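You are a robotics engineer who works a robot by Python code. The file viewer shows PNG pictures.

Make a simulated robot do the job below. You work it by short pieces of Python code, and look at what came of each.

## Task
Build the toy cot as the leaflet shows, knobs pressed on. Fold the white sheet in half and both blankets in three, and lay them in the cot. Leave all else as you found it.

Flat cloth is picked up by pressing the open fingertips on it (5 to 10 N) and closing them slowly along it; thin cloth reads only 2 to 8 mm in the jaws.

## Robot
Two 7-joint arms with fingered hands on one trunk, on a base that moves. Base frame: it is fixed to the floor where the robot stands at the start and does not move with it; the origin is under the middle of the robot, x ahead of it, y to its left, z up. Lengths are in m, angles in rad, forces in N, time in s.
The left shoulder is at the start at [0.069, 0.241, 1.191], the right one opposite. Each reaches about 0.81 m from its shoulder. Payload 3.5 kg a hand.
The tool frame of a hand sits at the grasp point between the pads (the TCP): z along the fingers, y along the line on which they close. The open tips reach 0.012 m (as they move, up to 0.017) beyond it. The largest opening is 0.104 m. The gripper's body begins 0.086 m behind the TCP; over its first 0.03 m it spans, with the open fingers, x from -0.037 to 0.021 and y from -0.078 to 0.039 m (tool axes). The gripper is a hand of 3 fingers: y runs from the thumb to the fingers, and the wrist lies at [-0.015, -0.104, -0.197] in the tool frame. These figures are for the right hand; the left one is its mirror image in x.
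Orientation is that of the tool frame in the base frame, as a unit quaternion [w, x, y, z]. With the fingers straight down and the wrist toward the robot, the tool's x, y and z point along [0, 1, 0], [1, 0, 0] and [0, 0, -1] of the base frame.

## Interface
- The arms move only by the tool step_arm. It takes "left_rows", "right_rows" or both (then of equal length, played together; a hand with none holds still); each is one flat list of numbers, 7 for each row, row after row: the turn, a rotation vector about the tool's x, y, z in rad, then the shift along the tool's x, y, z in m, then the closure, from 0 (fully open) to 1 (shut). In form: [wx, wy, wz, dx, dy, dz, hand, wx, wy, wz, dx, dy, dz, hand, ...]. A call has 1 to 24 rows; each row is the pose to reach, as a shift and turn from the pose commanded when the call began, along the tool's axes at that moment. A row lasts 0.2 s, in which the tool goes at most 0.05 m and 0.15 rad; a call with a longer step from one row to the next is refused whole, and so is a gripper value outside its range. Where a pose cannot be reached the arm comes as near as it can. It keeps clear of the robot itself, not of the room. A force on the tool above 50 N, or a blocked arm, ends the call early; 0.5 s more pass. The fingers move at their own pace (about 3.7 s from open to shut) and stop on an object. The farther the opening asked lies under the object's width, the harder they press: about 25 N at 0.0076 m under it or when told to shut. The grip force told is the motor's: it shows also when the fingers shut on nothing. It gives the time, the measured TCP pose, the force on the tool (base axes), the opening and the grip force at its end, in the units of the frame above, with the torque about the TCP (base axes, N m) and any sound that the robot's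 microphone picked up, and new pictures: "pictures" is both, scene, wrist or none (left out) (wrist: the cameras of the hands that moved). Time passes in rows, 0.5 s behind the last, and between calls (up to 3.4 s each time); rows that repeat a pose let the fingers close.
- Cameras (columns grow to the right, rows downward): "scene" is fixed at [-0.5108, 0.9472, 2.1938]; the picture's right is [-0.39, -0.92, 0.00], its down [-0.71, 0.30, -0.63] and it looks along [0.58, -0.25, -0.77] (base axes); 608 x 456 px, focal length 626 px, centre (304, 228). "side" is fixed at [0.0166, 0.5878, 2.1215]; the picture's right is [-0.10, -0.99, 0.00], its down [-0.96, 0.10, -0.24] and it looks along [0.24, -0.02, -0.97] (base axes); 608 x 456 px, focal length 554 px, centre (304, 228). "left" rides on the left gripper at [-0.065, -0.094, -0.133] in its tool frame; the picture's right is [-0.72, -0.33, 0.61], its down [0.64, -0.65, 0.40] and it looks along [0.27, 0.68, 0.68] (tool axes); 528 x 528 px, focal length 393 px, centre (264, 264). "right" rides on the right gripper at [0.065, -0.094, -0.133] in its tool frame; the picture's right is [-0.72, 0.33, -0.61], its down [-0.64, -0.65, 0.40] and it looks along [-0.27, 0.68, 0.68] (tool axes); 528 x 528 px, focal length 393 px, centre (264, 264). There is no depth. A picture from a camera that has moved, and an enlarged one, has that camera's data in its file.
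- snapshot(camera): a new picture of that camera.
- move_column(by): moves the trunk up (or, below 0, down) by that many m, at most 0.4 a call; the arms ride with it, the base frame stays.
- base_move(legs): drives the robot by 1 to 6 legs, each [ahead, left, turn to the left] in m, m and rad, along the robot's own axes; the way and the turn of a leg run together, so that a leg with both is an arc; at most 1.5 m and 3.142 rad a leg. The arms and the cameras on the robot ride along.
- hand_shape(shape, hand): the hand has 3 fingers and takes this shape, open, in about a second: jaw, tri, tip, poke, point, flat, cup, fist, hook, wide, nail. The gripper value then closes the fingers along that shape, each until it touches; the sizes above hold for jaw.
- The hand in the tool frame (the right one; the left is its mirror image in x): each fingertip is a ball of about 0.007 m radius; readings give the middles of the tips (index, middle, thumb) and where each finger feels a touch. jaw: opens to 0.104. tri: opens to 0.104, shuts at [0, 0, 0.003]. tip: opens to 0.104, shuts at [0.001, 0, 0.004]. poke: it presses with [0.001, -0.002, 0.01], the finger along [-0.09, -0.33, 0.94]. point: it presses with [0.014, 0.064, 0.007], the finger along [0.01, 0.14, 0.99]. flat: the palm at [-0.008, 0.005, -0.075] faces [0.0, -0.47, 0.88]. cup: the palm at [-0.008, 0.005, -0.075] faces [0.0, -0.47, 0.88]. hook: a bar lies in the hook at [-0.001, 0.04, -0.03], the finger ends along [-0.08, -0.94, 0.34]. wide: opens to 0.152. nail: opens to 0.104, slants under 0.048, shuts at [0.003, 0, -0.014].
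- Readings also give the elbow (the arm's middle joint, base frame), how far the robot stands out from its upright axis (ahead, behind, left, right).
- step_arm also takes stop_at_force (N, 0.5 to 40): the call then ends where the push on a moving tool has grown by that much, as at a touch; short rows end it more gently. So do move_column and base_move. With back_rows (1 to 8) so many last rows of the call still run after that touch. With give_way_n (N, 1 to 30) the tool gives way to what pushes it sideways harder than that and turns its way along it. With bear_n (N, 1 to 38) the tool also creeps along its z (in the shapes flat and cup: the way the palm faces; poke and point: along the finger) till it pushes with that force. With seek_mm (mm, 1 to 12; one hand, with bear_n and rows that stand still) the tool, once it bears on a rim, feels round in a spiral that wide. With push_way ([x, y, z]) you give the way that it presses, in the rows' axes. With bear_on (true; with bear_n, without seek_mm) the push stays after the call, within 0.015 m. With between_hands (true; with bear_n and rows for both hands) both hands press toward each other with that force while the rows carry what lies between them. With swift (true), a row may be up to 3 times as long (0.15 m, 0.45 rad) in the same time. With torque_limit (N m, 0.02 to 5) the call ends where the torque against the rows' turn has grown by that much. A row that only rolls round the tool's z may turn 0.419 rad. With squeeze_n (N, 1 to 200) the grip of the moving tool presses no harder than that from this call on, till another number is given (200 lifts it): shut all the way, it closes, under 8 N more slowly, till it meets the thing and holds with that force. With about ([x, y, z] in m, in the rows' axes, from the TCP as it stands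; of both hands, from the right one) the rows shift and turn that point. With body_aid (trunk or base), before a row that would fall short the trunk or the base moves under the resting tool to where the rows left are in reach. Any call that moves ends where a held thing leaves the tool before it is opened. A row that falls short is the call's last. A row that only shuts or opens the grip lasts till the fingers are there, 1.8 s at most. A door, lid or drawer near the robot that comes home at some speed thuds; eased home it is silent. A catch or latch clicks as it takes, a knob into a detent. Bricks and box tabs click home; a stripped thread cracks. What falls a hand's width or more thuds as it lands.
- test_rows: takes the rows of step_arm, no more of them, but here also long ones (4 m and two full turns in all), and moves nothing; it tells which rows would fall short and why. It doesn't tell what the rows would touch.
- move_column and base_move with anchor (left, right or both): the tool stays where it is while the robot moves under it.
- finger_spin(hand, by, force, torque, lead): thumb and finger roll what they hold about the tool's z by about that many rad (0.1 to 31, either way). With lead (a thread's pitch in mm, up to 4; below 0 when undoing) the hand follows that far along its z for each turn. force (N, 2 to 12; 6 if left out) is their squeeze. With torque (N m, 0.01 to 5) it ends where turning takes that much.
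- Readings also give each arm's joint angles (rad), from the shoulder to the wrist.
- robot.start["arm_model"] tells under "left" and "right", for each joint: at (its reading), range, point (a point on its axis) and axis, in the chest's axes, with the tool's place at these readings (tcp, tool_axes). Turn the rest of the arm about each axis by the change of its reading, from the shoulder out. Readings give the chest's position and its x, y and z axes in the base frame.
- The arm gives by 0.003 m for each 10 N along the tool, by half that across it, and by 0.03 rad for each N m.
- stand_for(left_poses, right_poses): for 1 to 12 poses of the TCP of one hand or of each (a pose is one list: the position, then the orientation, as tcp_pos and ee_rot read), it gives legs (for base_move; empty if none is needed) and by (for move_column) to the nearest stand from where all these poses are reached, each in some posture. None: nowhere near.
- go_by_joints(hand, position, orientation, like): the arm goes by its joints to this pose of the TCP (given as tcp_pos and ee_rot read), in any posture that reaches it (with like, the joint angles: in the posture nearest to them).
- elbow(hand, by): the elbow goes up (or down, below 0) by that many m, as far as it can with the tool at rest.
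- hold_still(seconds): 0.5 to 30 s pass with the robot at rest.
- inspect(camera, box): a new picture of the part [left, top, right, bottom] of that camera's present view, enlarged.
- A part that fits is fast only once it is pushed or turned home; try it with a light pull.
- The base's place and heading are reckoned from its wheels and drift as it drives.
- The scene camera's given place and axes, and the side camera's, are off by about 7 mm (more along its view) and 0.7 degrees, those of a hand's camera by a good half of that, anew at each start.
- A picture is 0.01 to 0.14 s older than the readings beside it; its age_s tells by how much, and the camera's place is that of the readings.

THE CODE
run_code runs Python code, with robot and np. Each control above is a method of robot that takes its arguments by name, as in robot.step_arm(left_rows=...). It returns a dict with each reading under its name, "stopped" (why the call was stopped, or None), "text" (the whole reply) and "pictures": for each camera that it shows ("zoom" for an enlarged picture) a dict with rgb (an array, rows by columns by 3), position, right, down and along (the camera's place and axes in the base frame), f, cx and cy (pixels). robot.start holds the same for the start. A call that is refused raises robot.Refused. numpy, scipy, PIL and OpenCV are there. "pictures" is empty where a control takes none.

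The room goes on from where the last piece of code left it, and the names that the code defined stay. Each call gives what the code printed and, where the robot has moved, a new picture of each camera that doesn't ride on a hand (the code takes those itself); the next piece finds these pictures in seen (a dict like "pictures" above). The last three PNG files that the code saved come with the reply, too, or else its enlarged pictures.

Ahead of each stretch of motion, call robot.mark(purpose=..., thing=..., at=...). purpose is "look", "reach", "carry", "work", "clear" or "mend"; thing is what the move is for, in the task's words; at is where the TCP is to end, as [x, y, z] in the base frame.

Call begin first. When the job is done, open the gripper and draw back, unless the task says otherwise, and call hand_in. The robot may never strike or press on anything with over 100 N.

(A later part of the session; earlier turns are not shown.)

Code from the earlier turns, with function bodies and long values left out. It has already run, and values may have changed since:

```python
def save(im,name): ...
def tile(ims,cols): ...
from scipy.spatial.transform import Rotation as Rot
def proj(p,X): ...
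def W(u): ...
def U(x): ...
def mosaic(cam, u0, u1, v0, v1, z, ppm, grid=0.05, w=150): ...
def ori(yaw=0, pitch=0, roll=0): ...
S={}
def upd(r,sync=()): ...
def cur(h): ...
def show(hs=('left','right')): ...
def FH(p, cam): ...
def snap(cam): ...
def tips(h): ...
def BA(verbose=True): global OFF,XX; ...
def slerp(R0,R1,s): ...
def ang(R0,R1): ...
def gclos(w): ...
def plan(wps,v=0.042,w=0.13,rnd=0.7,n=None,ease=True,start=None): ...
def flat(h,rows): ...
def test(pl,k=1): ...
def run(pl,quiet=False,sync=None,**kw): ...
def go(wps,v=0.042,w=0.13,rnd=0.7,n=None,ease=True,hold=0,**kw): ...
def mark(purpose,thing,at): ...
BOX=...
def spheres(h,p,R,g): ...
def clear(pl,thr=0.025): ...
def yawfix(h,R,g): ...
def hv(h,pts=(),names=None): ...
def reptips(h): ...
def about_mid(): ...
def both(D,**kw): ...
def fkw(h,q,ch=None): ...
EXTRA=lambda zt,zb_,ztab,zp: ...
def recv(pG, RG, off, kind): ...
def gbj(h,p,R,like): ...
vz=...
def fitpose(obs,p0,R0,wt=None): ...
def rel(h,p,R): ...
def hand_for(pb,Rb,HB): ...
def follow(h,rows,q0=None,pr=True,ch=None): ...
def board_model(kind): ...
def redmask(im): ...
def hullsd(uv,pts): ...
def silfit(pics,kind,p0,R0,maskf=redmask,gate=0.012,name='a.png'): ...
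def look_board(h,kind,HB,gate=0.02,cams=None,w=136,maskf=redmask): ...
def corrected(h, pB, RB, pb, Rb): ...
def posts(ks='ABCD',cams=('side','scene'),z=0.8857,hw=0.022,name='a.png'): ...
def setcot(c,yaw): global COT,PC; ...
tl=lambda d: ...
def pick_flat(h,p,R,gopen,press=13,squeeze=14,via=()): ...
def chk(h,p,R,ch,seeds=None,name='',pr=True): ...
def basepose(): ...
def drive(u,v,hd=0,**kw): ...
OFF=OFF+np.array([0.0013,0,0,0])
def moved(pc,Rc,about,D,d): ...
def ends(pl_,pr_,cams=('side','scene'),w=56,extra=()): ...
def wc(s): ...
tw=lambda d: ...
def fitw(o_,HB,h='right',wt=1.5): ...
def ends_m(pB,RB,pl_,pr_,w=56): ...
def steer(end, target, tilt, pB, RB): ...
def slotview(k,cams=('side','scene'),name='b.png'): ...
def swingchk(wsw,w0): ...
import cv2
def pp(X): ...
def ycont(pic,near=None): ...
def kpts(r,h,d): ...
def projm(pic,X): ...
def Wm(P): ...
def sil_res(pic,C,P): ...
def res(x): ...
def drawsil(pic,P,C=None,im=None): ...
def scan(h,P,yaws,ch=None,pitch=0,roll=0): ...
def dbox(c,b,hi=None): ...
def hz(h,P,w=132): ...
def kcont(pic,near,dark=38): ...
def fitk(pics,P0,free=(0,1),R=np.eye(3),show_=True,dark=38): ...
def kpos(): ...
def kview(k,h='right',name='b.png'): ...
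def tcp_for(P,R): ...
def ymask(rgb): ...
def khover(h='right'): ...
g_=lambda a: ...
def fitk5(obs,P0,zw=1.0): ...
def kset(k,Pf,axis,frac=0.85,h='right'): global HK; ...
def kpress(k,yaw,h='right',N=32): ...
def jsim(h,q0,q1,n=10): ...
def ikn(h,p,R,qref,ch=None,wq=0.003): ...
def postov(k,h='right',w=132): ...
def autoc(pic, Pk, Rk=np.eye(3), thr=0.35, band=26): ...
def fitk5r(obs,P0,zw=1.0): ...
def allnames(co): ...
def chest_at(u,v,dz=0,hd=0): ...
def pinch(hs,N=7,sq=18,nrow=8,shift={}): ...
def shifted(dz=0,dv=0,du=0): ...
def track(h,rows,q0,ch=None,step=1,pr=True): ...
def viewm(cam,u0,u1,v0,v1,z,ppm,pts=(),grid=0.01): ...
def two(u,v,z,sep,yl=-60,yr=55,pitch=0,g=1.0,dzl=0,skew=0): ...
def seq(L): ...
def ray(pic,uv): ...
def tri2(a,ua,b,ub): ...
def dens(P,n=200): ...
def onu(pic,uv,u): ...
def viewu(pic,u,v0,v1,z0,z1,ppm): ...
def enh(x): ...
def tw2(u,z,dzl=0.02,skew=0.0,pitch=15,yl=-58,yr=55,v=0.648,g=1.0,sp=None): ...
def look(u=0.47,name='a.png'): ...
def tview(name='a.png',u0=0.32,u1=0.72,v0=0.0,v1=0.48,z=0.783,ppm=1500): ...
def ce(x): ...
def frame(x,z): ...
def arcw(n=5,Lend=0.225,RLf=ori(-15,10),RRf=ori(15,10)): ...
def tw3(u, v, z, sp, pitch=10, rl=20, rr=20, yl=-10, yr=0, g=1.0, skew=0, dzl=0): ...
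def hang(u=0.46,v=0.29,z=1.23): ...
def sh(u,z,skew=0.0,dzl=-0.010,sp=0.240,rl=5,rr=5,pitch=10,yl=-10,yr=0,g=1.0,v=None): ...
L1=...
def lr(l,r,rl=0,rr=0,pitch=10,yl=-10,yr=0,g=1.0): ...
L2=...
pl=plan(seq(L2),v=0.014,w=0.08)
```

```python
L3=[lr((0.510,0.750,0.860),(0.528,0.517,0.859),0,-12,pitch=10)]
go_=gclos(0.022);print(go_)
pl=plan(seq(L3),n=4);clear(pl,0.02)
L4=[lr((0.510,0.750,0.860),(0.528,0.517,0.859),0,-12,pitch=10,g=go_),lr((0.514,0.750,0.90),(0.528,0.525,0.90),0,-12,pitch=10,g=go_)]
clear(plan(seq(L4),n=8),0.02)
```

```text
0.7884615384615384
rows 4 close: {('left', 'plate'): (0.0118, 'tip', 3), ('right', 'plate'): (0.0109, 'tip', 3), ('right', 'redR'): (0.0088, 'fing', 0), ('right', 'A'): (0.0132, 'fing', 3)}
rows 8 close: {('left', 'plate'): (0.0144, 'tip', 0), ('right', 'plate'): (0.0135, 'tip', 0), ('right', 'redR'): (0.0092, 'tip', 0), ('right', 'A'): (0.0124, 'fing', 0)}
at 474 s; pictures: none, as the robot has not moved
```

```python
mark('work','white sheet',L3[-1]['left'][0])
pl=plan(seq(L3),n=4)
for h in pl: pl[h]=list(pl[h])+[(pl[h][-1][0],pl[h][-1][1],go_)]*5
run(pl)
pL_,pR_=look()
```

```text
t 476.6 stopped None
  left p [0.5095 0.7494 0.8595] err mm [-0.5 -0.6 -0.5] deg [0.1 0.2 0.1] F [-0.6 -0.1 -0.8] w 0.0235 g 0.0 q [ 1.09  0.52 -1.56  1.51  0.26 -0.88  1.3 ] elb [0.23 1.01 1.13]
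  right p [0.5285 0.516  0.8598] err mm [ 0.5 -1.   0.8] deg [-0.1 -0.1  0.1] F [-0.3 -0.2  0.4] w 0.023 g 0.1 q [ 1.16  0.36 -1.66  1.36  0.25 -1.14  1.35] elb [0.25 0.32 1.14]
  | left_mean force: [-0.52, -0.45, -0.81]
  | right_mean force: [-0.38, -0.22, 0.16]
  | left joints allow a turn about the tool's z of: [0.698, -1.92]
  | right joints allow a turn about the tool's z of: [1.222, -0.873]
at 477 s; pictures: scene, side, b.png, a.png
```

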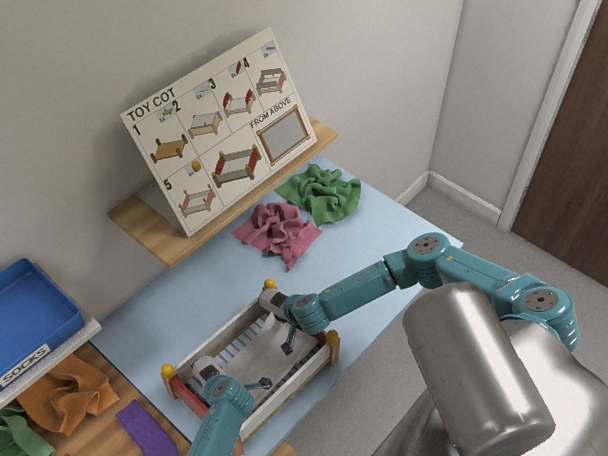

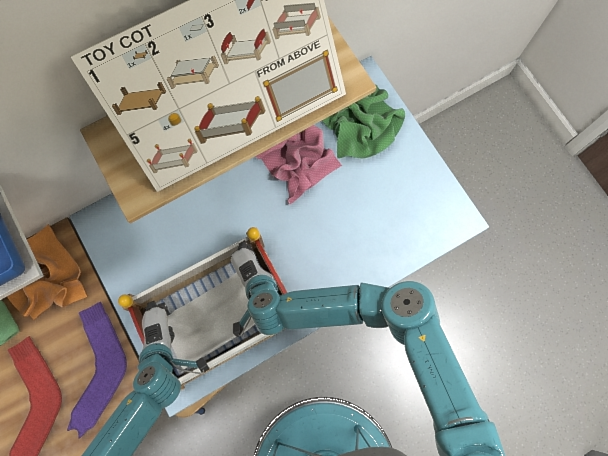

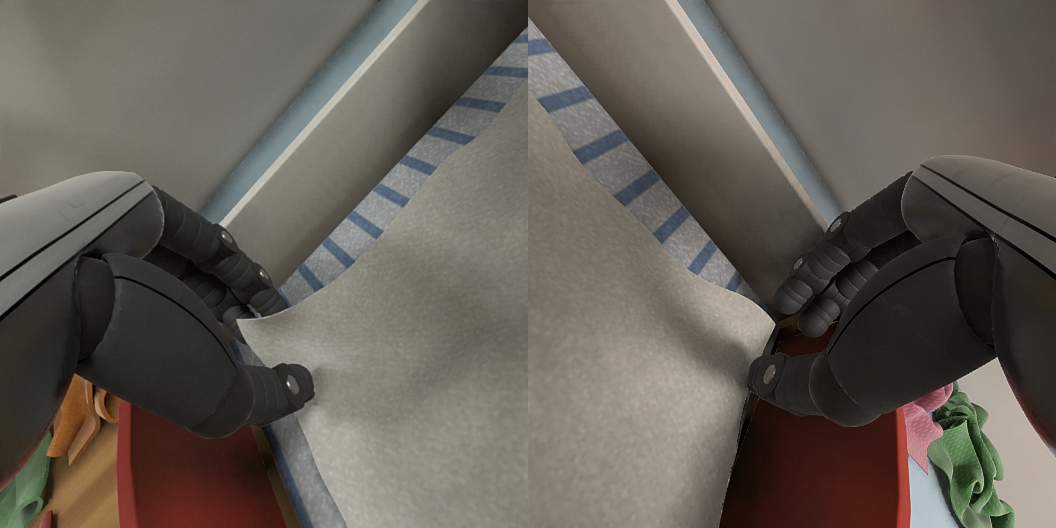

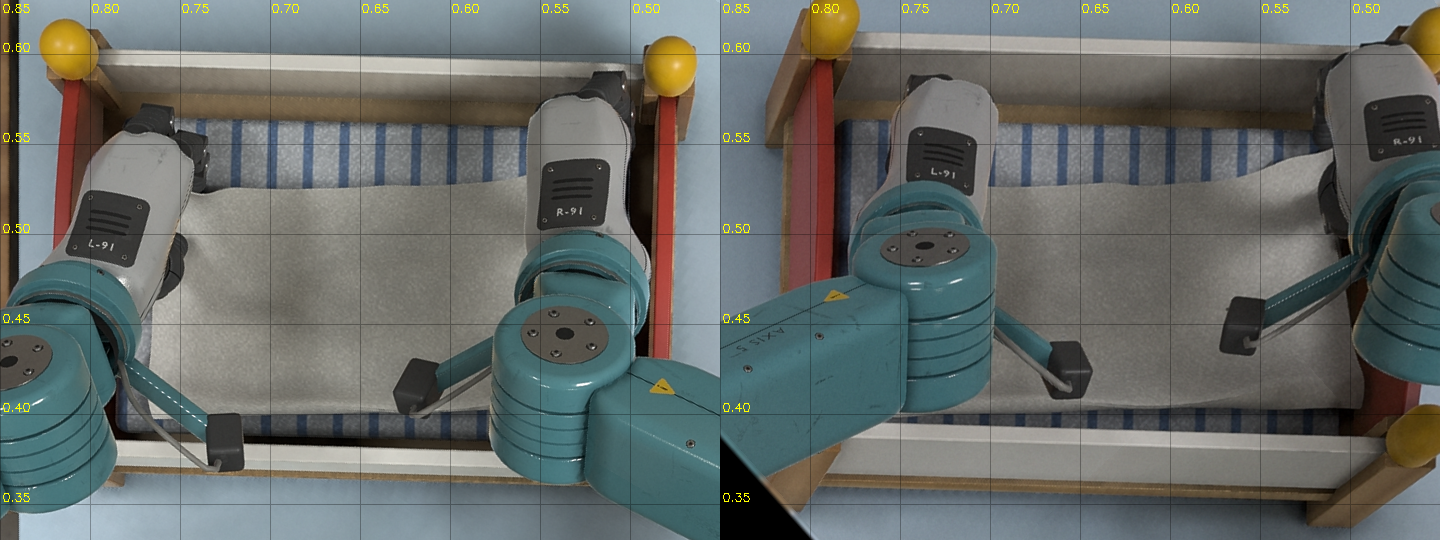

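```python
L4=[lr((0.518,0.750,0.89),(0.528,0.523,0.89),0,-12,pitch=10,g=go_),
    lr((0.51,0.765,0.95),(0.515,0.52,0.95),0,-6,pitch=8,g=go_),
    lr((0.46,0.80,1.02),(0.46,0.48,1.02),0,0,pitch=5,yl=-25,yr=25,g=go_)]
pl=plan(seq(L4),v=0.03,w=0.1);print(len(pl['left']));test(pl);clear(pl,0.012)
mark('clear','white sheet',L4[-1]['left'][0])
run(pl)
pL_,pR_=look()
```

```text
10
test: every row is in reach
left fingertips at the last pose, as now bent (base frame): [[0.094, 0.921, 1.017], [0.095, 0.938, 1.017], [0.057, 0.928, 1.015]]
right fingertips at the last pose, as now bent (base frame): [[0.216, 0.654, 1.018], [0.229, 0.643, 1.018], [0.196, 0.622, 1.016]]
rows 10 close: {('right', 'redR'): (0.0107, 'fing', 0)}
t 479.3 stopped None
  left p [0.46   0.799  1.0203] err mm [ 0.  -1.   0.3] deg [-0.2 -0.1 -0.2] F [-0.3  0.  -0.8] w 0.0235 g 0.0 q [ 1.42  0.89 -1.51  1.97  0.87 -0.95  0.82] elb [0.2  1.1  1.23]
  right p [0.4604 0.4793 1.0207] err mm [ 0.4 -0.7  0.7] deg [-0.1 -0.4 -0.1] F [-0.2 -0.  -0.6] w 0.023 g 0.1 q [ 1.42  0.88 -1.52  1.96  0.87 -0.95  0.82] elb [0.2  0.18 1.23]
  | left joints allow a turn about the tool's z of: [3.316, -2.443]
  | right joints allow a turn about the tool's z of: [2.443, -3.142]
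at 479 s; pictures: scene, side, b.png, a.png
```

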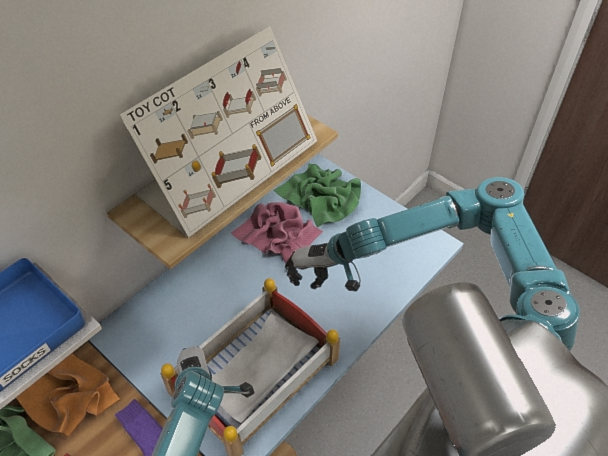

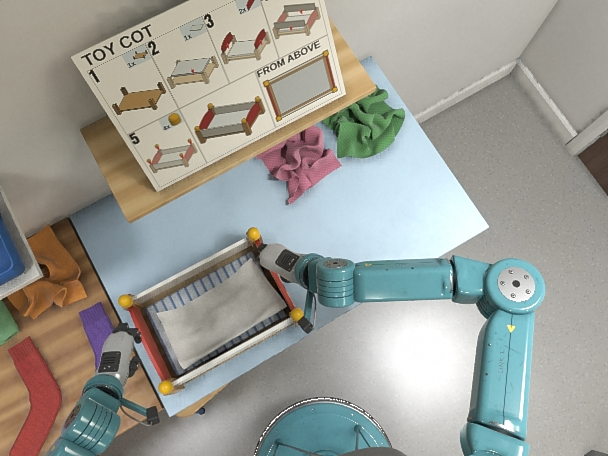

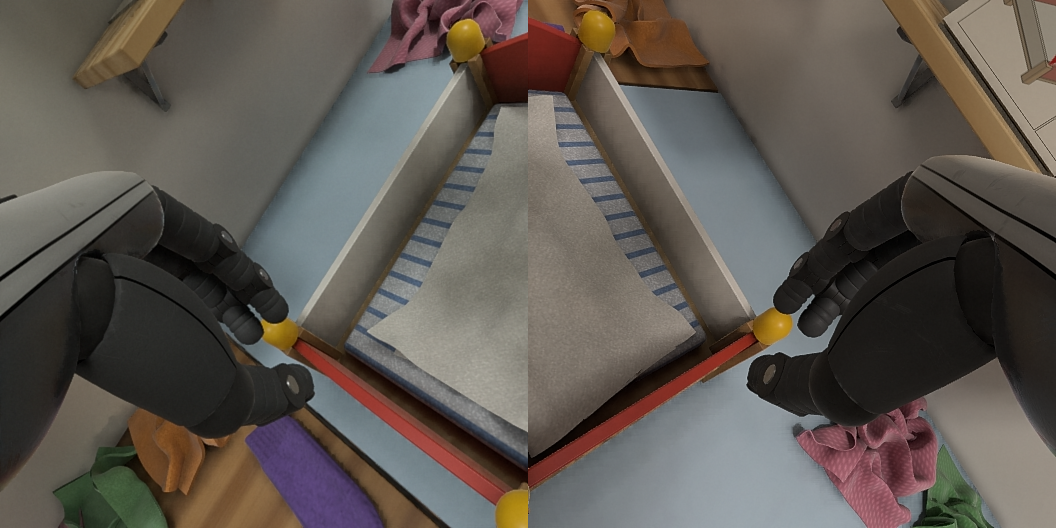

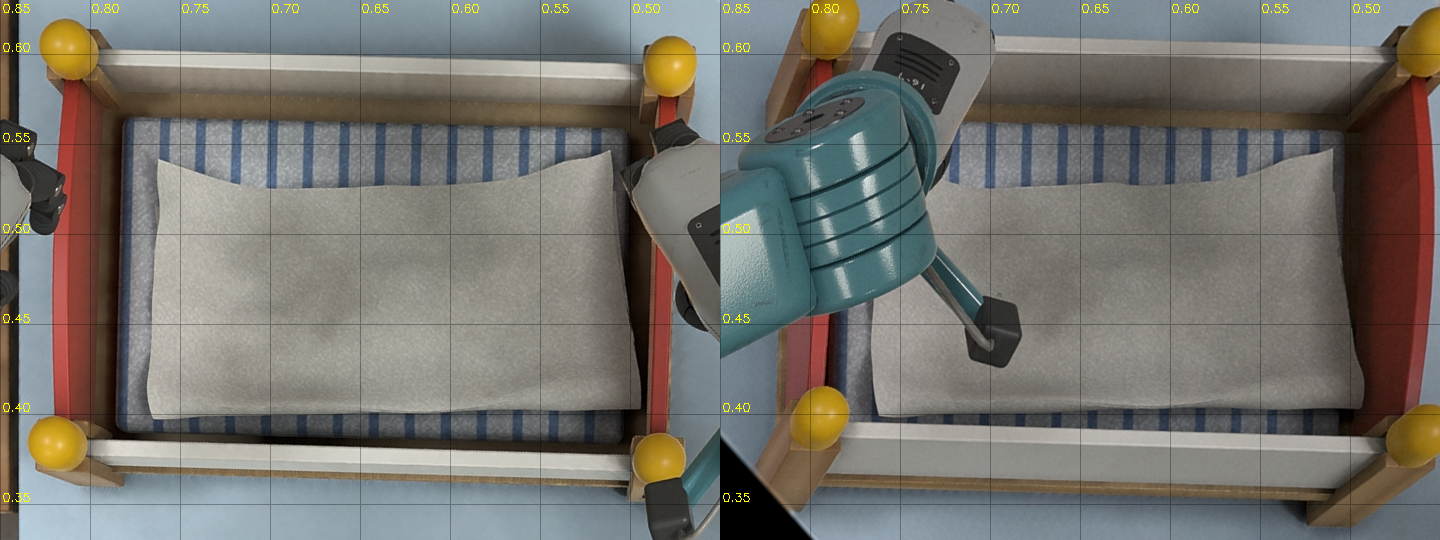

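```python
a=mosaic('side',0.58,0.89,-0.05,0.46,0.785,2400,grid=0.05,w=100)
b=mosaic('scene',0.58,0.89,-0.05,0.46,0.785,2400,grid=0.05,w=100)
save(g_(np.array(a)),'a.png');save(g_(np.array(b)),'b.png')
```

```text
at 479 s; pictures: a.png, b.png
```

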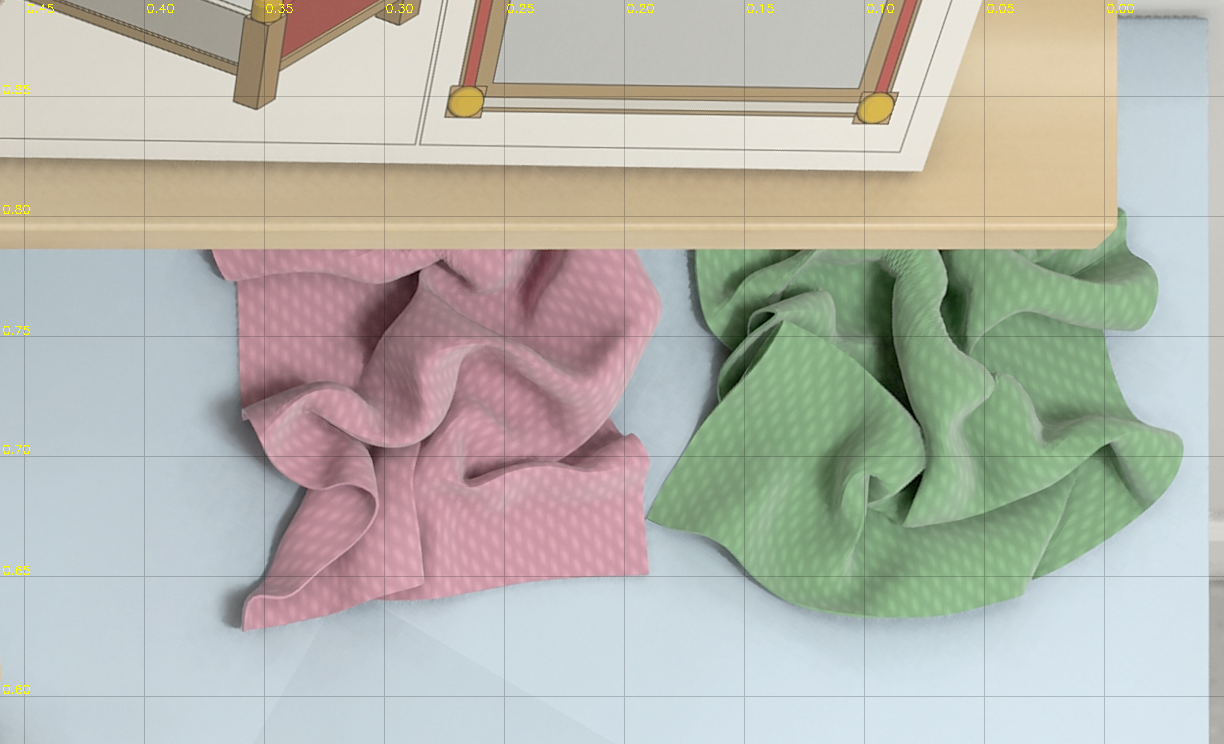

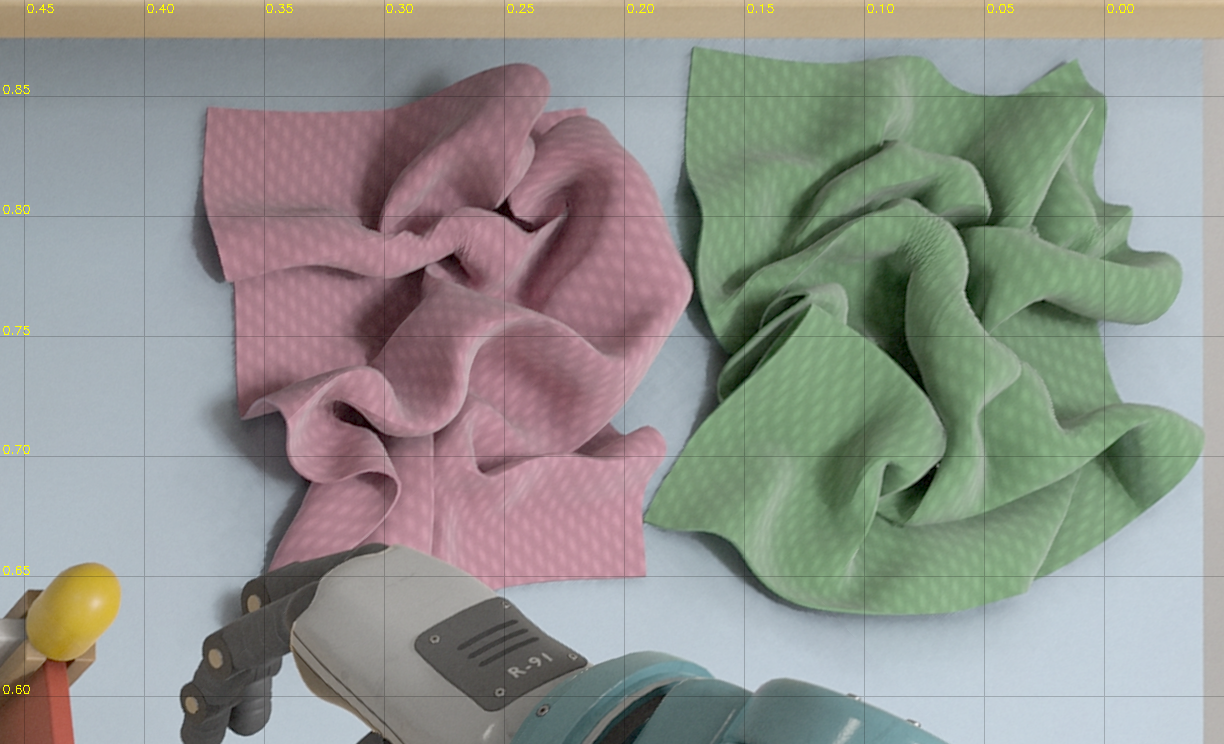

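```python
P=(0.655,0.335,0.79)
a2=vz('side',P,60); b2=vz('scene',P,60)
c2=hz('right',P,90); d2=hz('left',P,90)
save(tile([g_(a2['rgb']),g_(b2['rgb']),g_(c2['rgb']),g_(d2['rgb'])],2),'a.png')
```

```text
at 479 s; pictures: a.png
```

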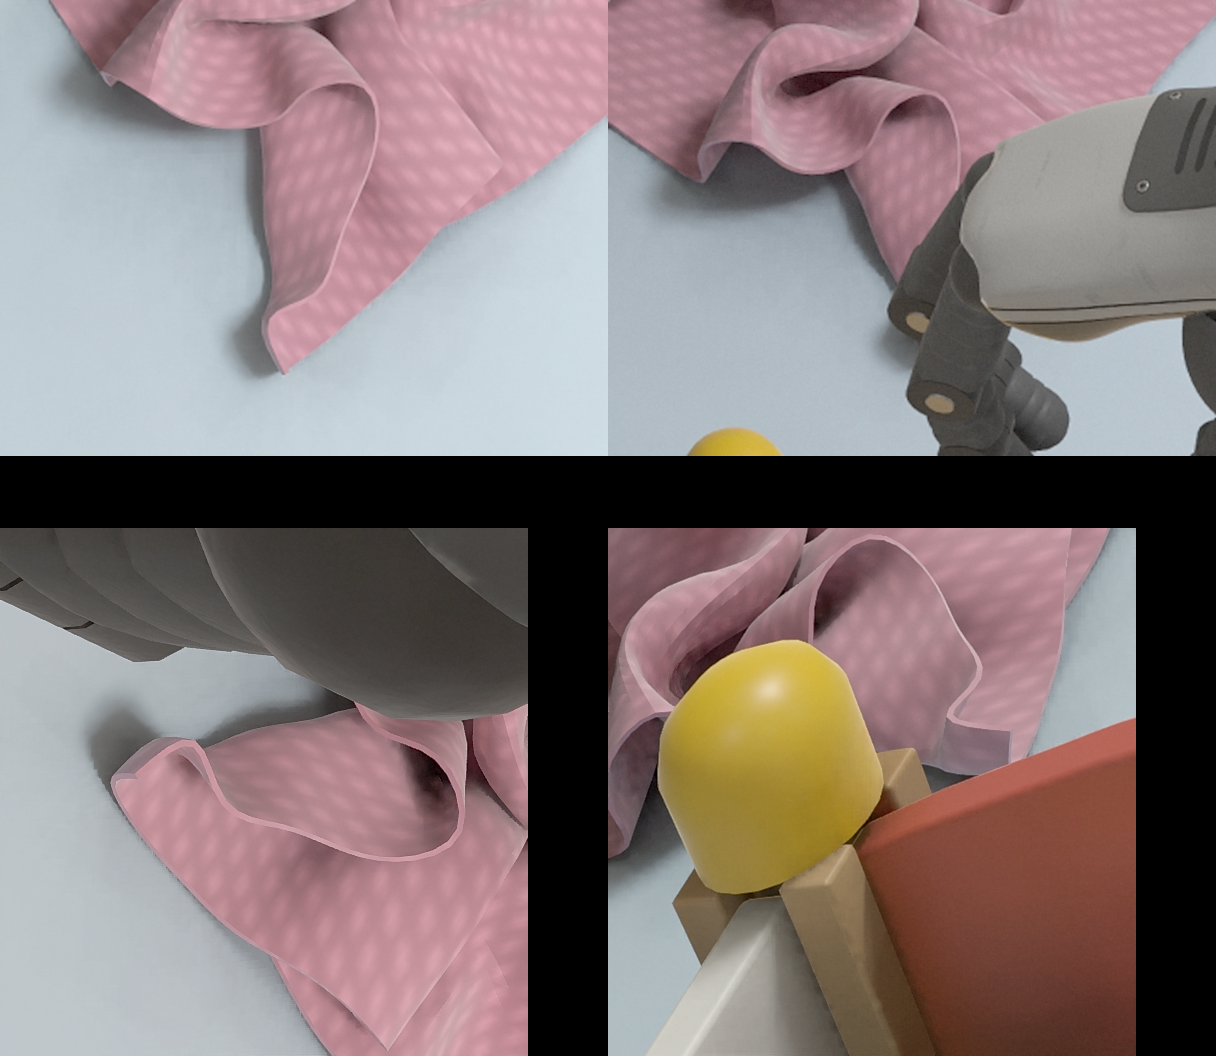

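```python
for nm,ua,uc,ud in [('tip',(287,372),(137,778-528),(402,203)),('bend',(266,320),(190,740-528),(342,190)),('k',(315,295),(235,812-528),(372,140)),('top',(372,100),(458,835-528),(267,10))]:
    print(nm,tri2(a2,ua,c2,uc),tri2(a2,ua,d2,ud),tri2(c2,uc,d2,ud))
for nm,uc in [('foot',(113,782-528)),('f2',(205,748-528)),('f3',(355,708-528))]:
    o,d=ray(c2,uc);print(nm,U(o+d*(0.783-o[2])/d[2]))
for ua in [(287,372),(272,280),(262,130),(440,230),(500,160)]:
    o,d=ray(a2,ua);print(ua,U(o+d*(0.784-o[2])/d[2]))
```

```text
tip (array([0.6242, 0.3593, 0.7958]), np.float64(0.00032291389436596625)) (array([0.6261, 0.3597, 0.7944]), np.float64(0.0035138770702463564)) (array([0.6289, 0.3576, 0.7917]), np.float64(0.0018985538336042146))
bend (array([0.6377, 0.3574, 0.7986]), np.float64(0.00012126249358045992)) (array([0.6388, 0.3578, 0.7984]), np.float64(0.0023332245252916527)) (array([0.6406, 0.3564, 0.7965]), np.float64(0.0015804386704257234))
k (array([0.6362, 0.3433, 0.8007]), np.float64(0.001408910613032348)) (array([0.6387, 0.3442, 0.7981]), np.float64(0.003177513591323572)) (array([0.6435, 0.3391, 0.7933]), np.float64(0.0016358893776553575))
top (array([0.6701, 0.3088, 0.8131]), np.float64(0.0015022289205938902)) (array([0.6741, 0.3086, 0.8078]), np.float64(0.005958284982930556)) (array([0.6805, 0.3041, 0.8038]), np.float64(0.0009383466371554465))
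foot [0.6294 0.3576 0.783 ]
f2 [0.6536 0.3479 0.783 ]
f3 [0.6951 0.3281 0.783 ]
(287, 372) [0.6273 0.3576 0.784 ]
(272, 280) [0.6501 0.3489 0.784 ]
(262, 130) [0.6858 0.3313 0.784 ]
(440, 230) [0.6402 0.3058 0.784 ]
(500, 160) [0.6486 0.2834 0.784 ]
at 479 s; pictures: none, as the robot has not moved
```

```python
gL=gclos(0.05);gRr=gclos(0.028)
RLp=ori(-98,2.5);RRp=ori(58,2.5)
PLp=np.array([0.644,0.347,0.7965]);PRp=np.array([0.670,0.2165,0.797])
bp,_=basepose();print(bp)
for bu,dz in [(0.03,0),(0.03,-0.1),(0.03,-0.15)]:
    ch=shifted(dz,0.28-bp[1],bu-bp[0]);print('---',bu,dz)
    track('left',[(np.array([0.56,0.42,0.98]),ori(-50,5),1),(np.array([0.62,0.36,0.88]),ori(-85,5),1),(PLp,RLp,1)],S['left_joint angles'],ch)
    track('right',[(np.array([0.56,0.15,0.98]),ori(40,5),1),(np.array([0.65,0.2,0.88]),ori(55,5),1),(PRp,RRp,1)],S['right_joint angles'],ch)
```

```text
[-0.0554  0.6402]
--- 0.03 0
0 [0.56 0.42 0.98] e 0.0004 [ 1.34  0.81 -1.49  1.69  1.32 -0.72  0.03] elb [0.3  0.72 1.21] m 0.82 4
1 [0.62 0.36 0.88] e 0.0026 [ 1.2   0.1  -1.11  0.39  1.79 -1.13 -1.5 ] elb [0.36 0.53 1.16] m 0.35 4
2 [0.644 0.347 0.796] e 0.0483 [ 1.13 -0.02 -1.12  0.2   1.76 -0.95 -1.83] elb [0.35 0.49 1.14] m 0.16 4
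0 [0.56 0.15 0.98] e 0.0002 [ 1.39  0.78 -1.57  1.75  1.06 -0.73  0.44] elb [ 0.3  -0.15  1.21] m 0.76 4
1 [0.65 0.2  0.88] e 0.0008 [ 1.15  0.26 -1.26  0.78  1.57 -0.73 -0.71] elb [ 0.34 -0.01  1.14] m 0.66 2
2 [0.67  0.216 0.797] e 0.0261 [ 1.1  -0.05 -1.12  0.21  1.71 -0.6  -1.23] elb [0.34 0.08 1.13] m 0.17 4
--- 0.03 -0.1
0 [0.56 0.42 0.98] e 0.0003 [ 1.47  0.83 -1.35  1.76  1.43 -0.94  0.05] elb [0.3  0.72 1.14] m 0.75 4
1 [0.62 0.36 0.88] e 0.0007 [ 1.3   0.29 -1.16  0.81  1.78 -1.2  -1.16] elb [0.36 0.58 1.08] m 0.69 2
2 [0.644 0.347 0.796] e 0.0252 [ 1.29 -0.01 -1.15  0.21  1.79 -1.19 -1.71] elb [0.37 0.49 1.08] m 0.17 4
0 [0.56 0.15 0.98] e 0.0002 [ 1.53  0.8  -1.44  1.82  1.25 -0.94  0.38] elb [ 0.3  -0.16  1.15] m 0.69 4
1 [0.65 0.2  0.88] e 0.0004 [ 1.32  0.39 -1.32  1.06  1.54 -0.84 -0.44] elb [ 0.35 -0.05  1.09] m 0.79 2
2 [0.67  0.216 0.797] e 0.0012 [ 1.25  0.04 -1.21  0.39  1.67 -0.84 -0.96] elb [0.36 0.05 1.07] m 0.35 4
--- 0.03 -0.15
0 [0.56 0.42 0.98] e 0.0003 [ 1.54  0.82 -1.28  1.75  1.49 -1.06  0.06] elb [0.31 0.72 1.11] m 0.76 4
1 [0.62 0.36 0.88] e 0.0005 [ 1.37  0.33 -1.15  0.89  1.78 -1.26 -1.06] elb [0.37 0.59 1.06] m 0.73 2
2 [0.644 0.347 0.796] e 0.0176 [ 1.38 -0.01 -1.14  0.21  1.79 -1.29 -1.65] elb [0.37 0.49 1.06] m 0.18 4
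0 [0.56 0.15 0.98] e 0.0002 [ 1.6   0.79 -1.37  1.81  1.34 -1.05  0.36] elb [ 0.31 -0.16  1.12] m 0.7 4
1 [0.65 0.2  0.88] e 0.0004 [ 1.4   0.41 -1.31  1.12  1.54 -0.92 -0.37] elb [ 0.36 -0.06  1.06] m 0.82 2
2 [0.67  0.216 0.797] e 0.0003 [ 1.31  0.17 -1.27  0.66  1.62 -0.89 -0.74] elb [0.36 0.02 1.03] m 0.57 2
at 479 s; pictures: none, as the robot has not moved
```

```python
print(S['stands out'])
def leanb(R,deg): return Rot.from_euler('y',-np.radians(deg)).as_matrix()@R
RLp=leanb(ori(-90,2.5),20);print(RLp)
for bu,dz,bv in [(0.03,-0.12,0.28),(0.03,-0.17,0.28)]:
    ch=shifted(dz,bv-bp[1],bu-bp[0]);print('---',bu,dz)
    track('left',[(np.array([0.56,0.42,0.93]),ori(-50,5),1),(np.array([0.62,0.36,0.86]),leanb(ori(-85,5),15),1),(PLp,RLp,1)],S['left_joint angles'],ch)
    track('right',[(np.array([0.56,0.15,0.93]),ori(40,5),1),(np.array([0.65,0.2,0.86]),ori(55,5),1),(PRp,RRp,1)],S['right_joint angles'],ch)
```

```text
[0.57, 0.24, 0.52, 0.52]
[[ 0.9397 -0.0149  0.3417]
 [ 0.     -0.999  -0.0436]
 [ 0.342   0.041  -0.9388]]
--- 0.03 -0.12
0 [0.56 0.42 0.93] e 0.0003 [ 1.43  0.83 -1.39  1.75  1.39 -0.88  0.05] elb [0.3  0.72 1.11] m 0.76 4
1 [0.62 0.36 0.86] e 0.0004 [ 1.25  0.48 -1.25  1.21  1.68 -0.9  -1.08] elb [0.34 0.64 1.06] m 0.88 2
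2 [0.644 0.347 0.796] e 0.0001 [ 1.19  0.32 -1.26  0.93  1.68 -0.85 -1.36] elb [0.35 0.59 1.03] m 0.72 2
0 [0.56 0.15 0.93] e 0.0002 [ 1.49  0.8  -1.48  1.82  1.19 -0.88  0.4 ] elb [ 0.3  -0.16  1.12] m 0.7 4
1 [0.65 0.2  0.86] e 0.0005 [ 1.32  0.39 -1.33  1.06  1.54 -0.84 -0.44] elb [ 0.35 -0.05  1.07] m 0.79 2
2 [0.67  0.216 0.797] e 0.0006 [ 1.27  0.11 -1.25  0.52  1.65 -0.86 -0.85] elb [0.36 0.03 1.05] m 0.49 4
--- 0.03 -0.17
0 [0.56 0.42 0.93] e 0.0003 [ 1.5   0.83 -1.32  1.76  1.46 -0.99  0.05] elb [0.3  0.72 1.08] m 0.75 4
1 [0.62 0.36 0.86] e 0.0003 [ 1.33  0.51 -1.23  1.27  1.68 -0.98 -0.99] elb [0.35 0.64 1.03] m 0.91 2
2 [0.644 0.347 0.796] e 0.0001 [ 1.26  0.37 -1.26  1.05  1.65 -0.91 -1.23] elb [0.35 0.6  1.  ] m 0.77 2
0 [0.56 0.15 0.93] e 0.0002 [ 1.56  0.8  -1.41  1.82  1.28 -0.98  0.37] elb [ 0.3  -0.16  1.09] m 0.69 4
1 [0.65 0.2  0.86] e 0.0004 [ 1.4   0.41 -1.31  1.12  1.55 -0.92 -0.37] elb [ 0.36 -0.06  1.04] m 0.82 2
2 [0.67  0.216 0.797] e 0.0003 [ 1.34  0.2  -1.28  0.72  1.62 -0.91 -0.68] elb [0.37 0.01 1.02] m 0.6 2
at 479 s; pictures: none, as the robot has not moved
```

```python
mark('reach','pink blanket',(0.545,0.44,1.02))
drive(0.03,0.28)
def calv(hs=('left','right')):
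    ims=[]
    for h in hs:
        a=vz('side',cur(h)[0],60);im=g_(a['rgb']).copy()
        for t in tips(h):
            q=proj(a,W(t));d=(W(t)-a['position'])@a['along'];cv2.circle(im,(int(q[0]),int(q[1])),int(0.007*a['f']/d),(0,255,0),1)
        ims.append(im)
        a=vz('scene',cur(h)[0],60);im=g_(a['rgb']).copy()
        for t in tips(h):
            q=proj(a,W(t));d=(W(t)-a['position'])@a['along'];cv2.circle(im,(int(q[0]),int(q[1])),int(0.007*a['f']/d),(0,255,0),1)
        ims.append(im)
    save(tile(ims,2),'a.png')
calv()
pL_=FH(snap('left'),'left');pR_=FH(snap('right'),'right')
save(np.hstack([pL_['rgb'],pR_['rgb']]),'b.png')
```

```text
t 481.5 stopped None
  left p [0.5438 0.4282 1.0201] err mm [0. 0. 0.] deg [0. 0. 0.] F [ 0.3 -0.3 -0.2] w 0.0235 g 0.0 q [ 1.42  0.89 -1.51  1.97  0.87 -0.96  0.83] elb [0.29 0.73 1.23]
  right p [0.542  0.1086 1.0199] err mm [0. 0. 0.] deg [0. 0. 0.] F [-0.8 -0.1  0. ] w 0.023 g 0.1 q [ 1.42  0.88 -1.52  1.96  0.87 -0.95  0.82] elb [ 0.28 -0.18  1.23]
(array([0.028, 0.279]), np.float64(-1.0378962970610692))
at 482 s; pictures: scene, side, a.png, b.png
```

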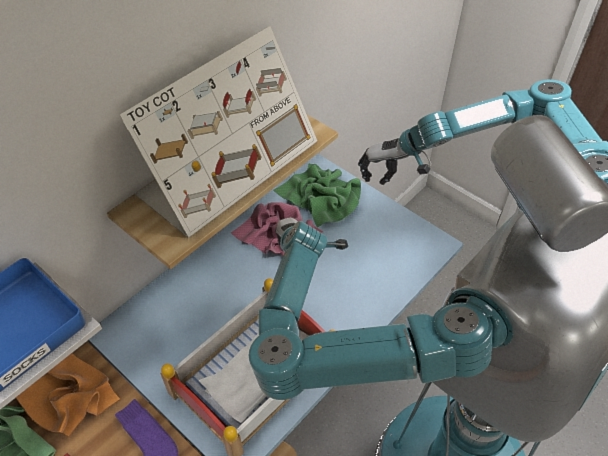

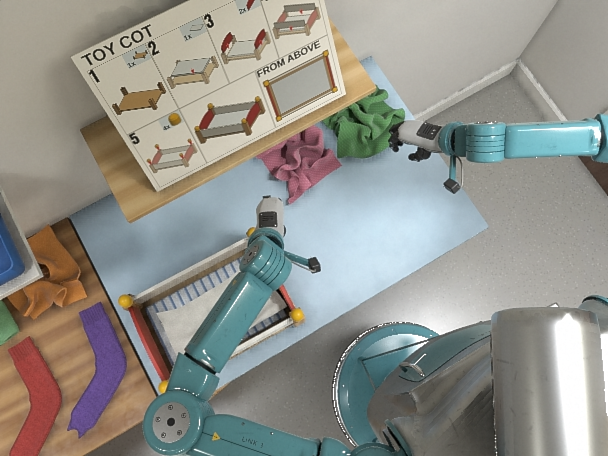

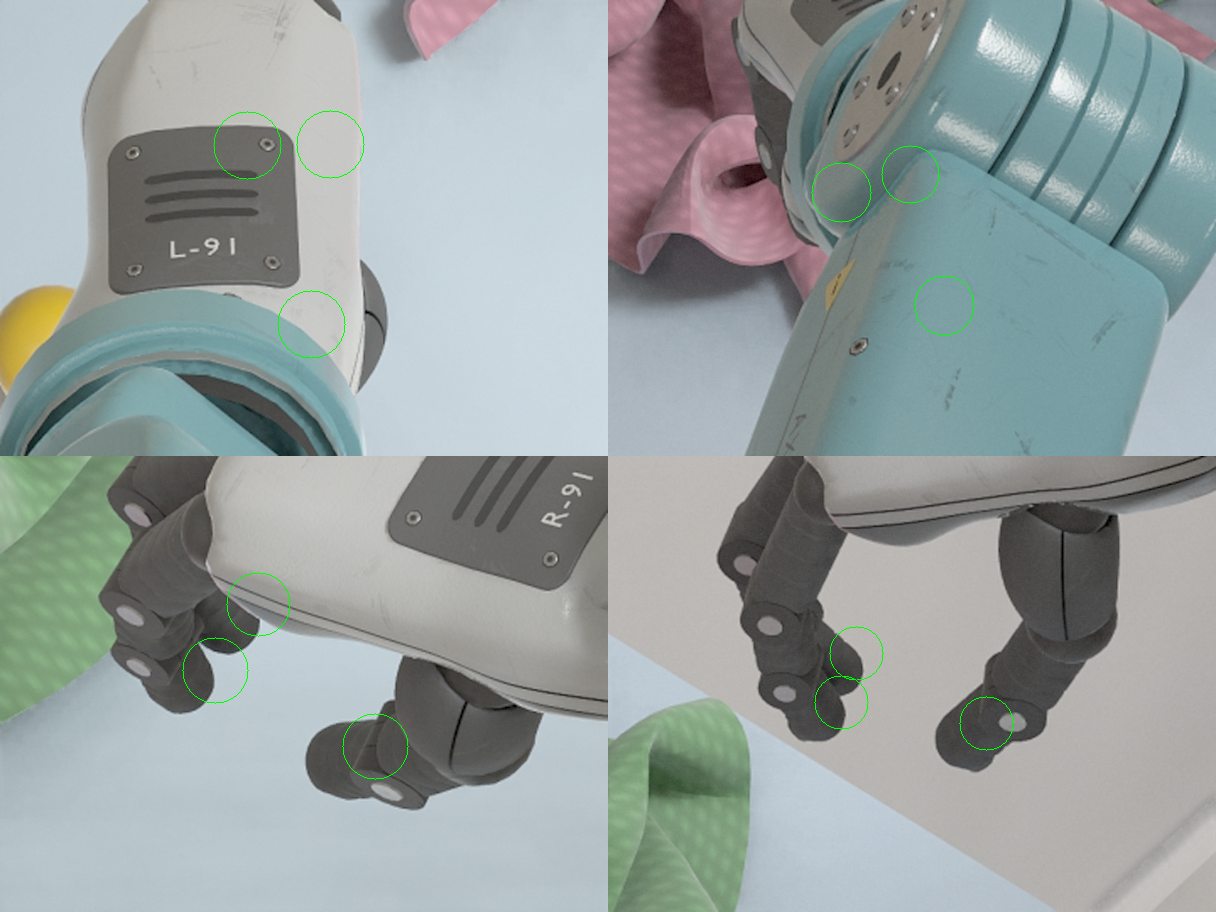

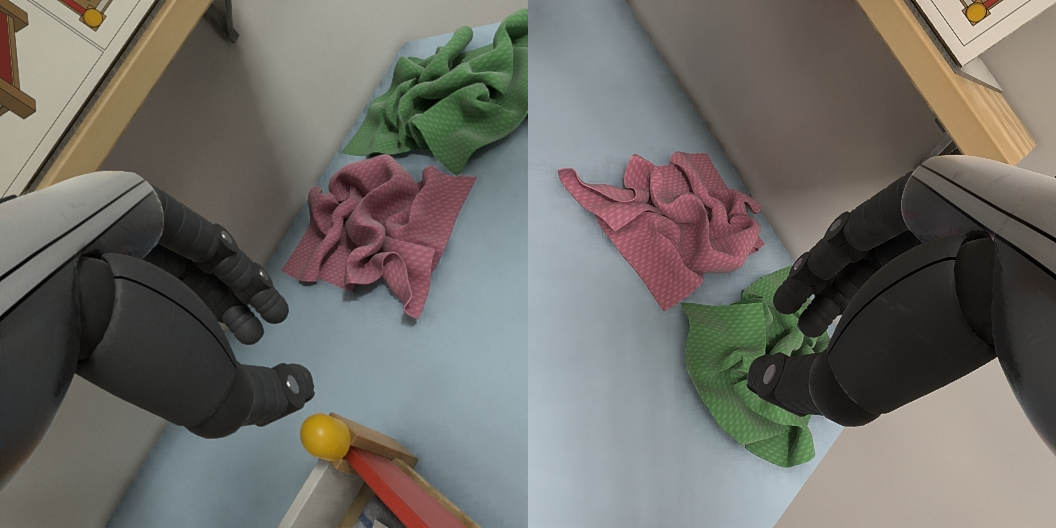

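```python
P=(0.655,0.195,0.783)
a2=vz('side',P,60); c2=hz('right',P,100); d2=hz('left',P,100); b2=vz('scene',P,60)
save(tile([g_(a2['rgb']),g_(b2['rgb']),g_(c2['rgb']),g_(d2['rgb'])],2),'a.png')
```

```text
at 482 s; pictures: a.png
```

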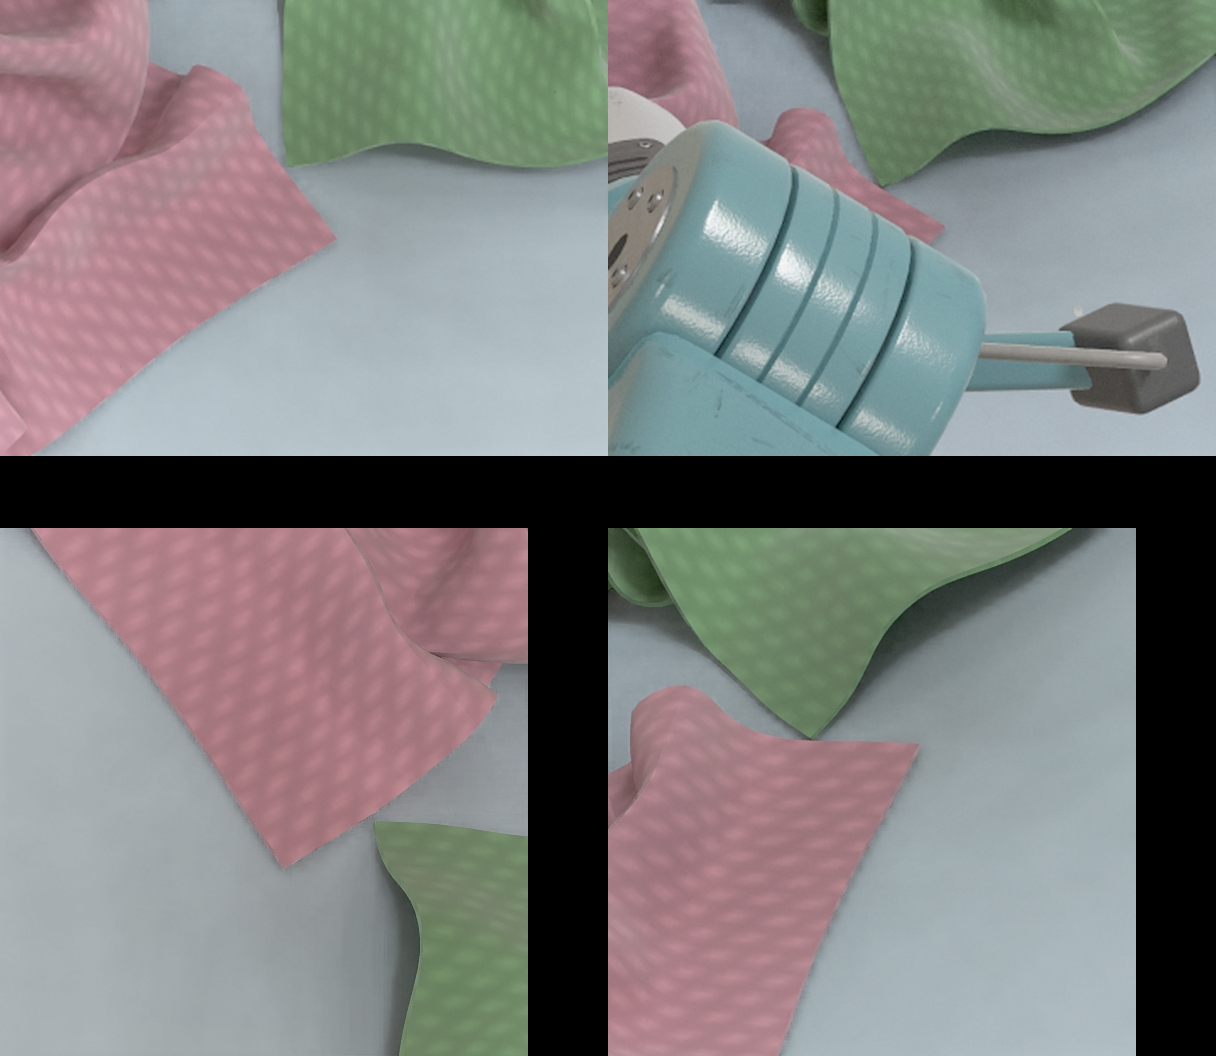

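```python
def onz(pic,uv,z=0.783):
    o,d=ray(pic,uv);return U(o+d*(z-o[2])/d[2])
print(onz(a2,(336,239)),onz(b2,(945-608,226)),onz(c2,(284,868-528)),onz(d2,(920-608,744-528)))
print(tri2(c2,(284,868-528),d2,(920-608,744-528)))
print('green tip',tri2(c2,(374,822-528),d2,(812-608,738-528)),onz(a2,(288,165)))
print('ridge',tri2(c2,(495,695-528),d2,(680-608,686-528)))
```

```text
[0.6514 0.1894 0.783 ] [0.6511 0.1895 0.783 ] [0.6502 0.1805 0.783 ] [0.6521 0.1824 0.783 ]
(array([0.6529, 0.181 , 0.7803]), np.float64(0.001537661246076275))
green tip (array([0.6765, 0.1815, 0.7796]), np.float64(0.0010676037290149023)) [0.6748 0.1895 0.783 ]
ridge (array([0.694 , 0.1895, 0.8084]), np.float64(0.004140149362080925))
at 482 s; pictures: none, as the robot has not moved
```

```python
OFF[:2]+=np.array([0.0,-0.008]);upd(S,('left','right'))
print(cur('left')[0],cur('right')[0])
wp={'left':[(np.array([0.585,0.375,1.015]),leanb(ori(-80,3),17),gL)],'right':[(np.array([0.60,0.18,1.015]),ori(54,4),gRr)]}
pl=plan(wp,v=0.03,w=0.13);print(len(pl['left']));test(pl);clear(pl,0.04)
```

```text
[0.5438 0.4362 1.0201] [0.5419 0.1166 1.0199]
10
test: every row is in reach
left fingertips at the last pose, as now bent (base frame): [[0.373, 0.569, 1.011], [0.387, 0.578, 1.016], [0.357, 0.604, 1.01]]
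right fingertips at the last pose, as now bent (base frame): [[0.459, 0.435, 1.013], [0.476, 0.432, 1.013], [0.458, 0.398, 1.011]]
rows 10 close: {('right', 'shelf'): (0.0239, 'palm', 9)}
at 482 s; pictures: scene, side
```

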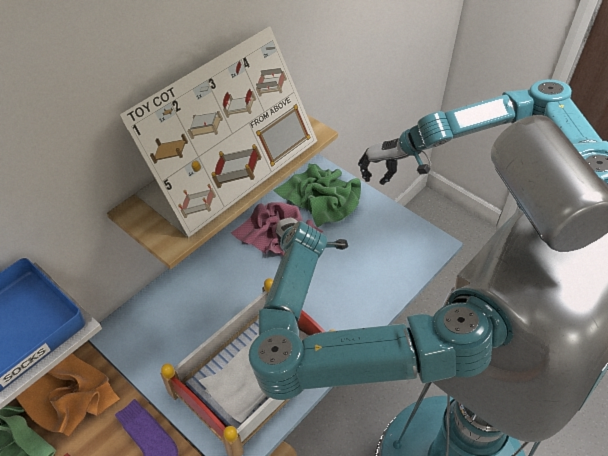

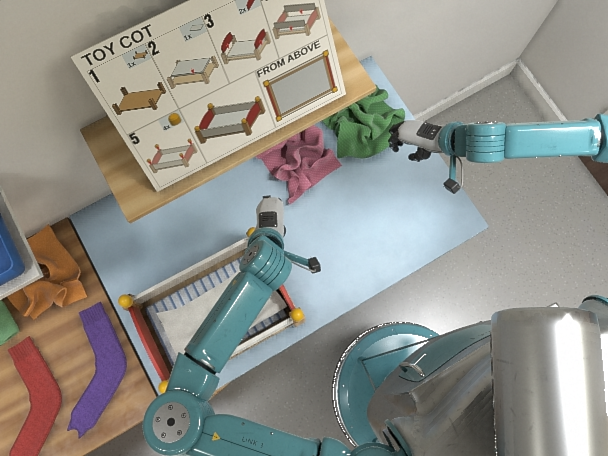

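```python
wp['right']=[(np.array([0.595,0.18,1.015]),ori(54,4),gRr)]
mark('reach','pink blanket',PLp)
go(wp,v=0.03,w=0.13)
r=robot.move_column(by=-0.15);upd(r,('left','right'));show()
pL_=FH(snap('left'),'left');pR_=FH(snap('right'),'right')
save(np.hstack([g_(pL_['rgb']),g_(pR_['rgb'])]),'b.png')
```

```text
t 484.0 stopped None
  left p [0.5846 0.3763 1.0152] err mm [-0.4  1.3  0.2] deg [-0.1  0.   0. ] F [-0.5  0.3  0.3] w 0.0488 g 0.0 q [ 1.47  0.69 -1.57  1.55  1.66 -0.68 -0.73] elb [0.33 0.69 1.23]
  right p [0.5946 0.1814 1.0154] err mm [-0.4  1.4  0.4] deg [-0.2  0.1 -0. ] F [-0.6  0.1 -0.4] w 0.0278 g 0.1 q [ 1.47  0.6  -1.53  1.45  1.53 -0.79 -0.16] elb [ 0.33 -0.11  1.23]
  | left joints allow a turn about the tool's z of: [2.443, -0.175]
  | right joints allow a turn about the tool's z of: [2.793, -1.047]
t 486.5 stopped None
  left p [0.5847 0.3768 0.8659] err mm [0. 0. 0.] deg [0. 0. 0.] F [-0.3  0.5 -0.8] w 0.0488 g 0.0 q [ 1.17  0.69 -1.    1.78  1.3  -1.02 -0.61] elb [0.34 0.69 1.  ]
  right p [0.5949 0.1815 0.866 ] err mm [0. 0. 0.] deg [0. 0. 0.] F [-0.5  0.1  0.2] w 0.0278 g 0.1 q [ 1.2   0.61 -0.98  1.68  1.18 -1.12 -0.08] elb [ 0.34 -0.11  1.  ]
at 486 s; pictures: scene, side, b.png
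```

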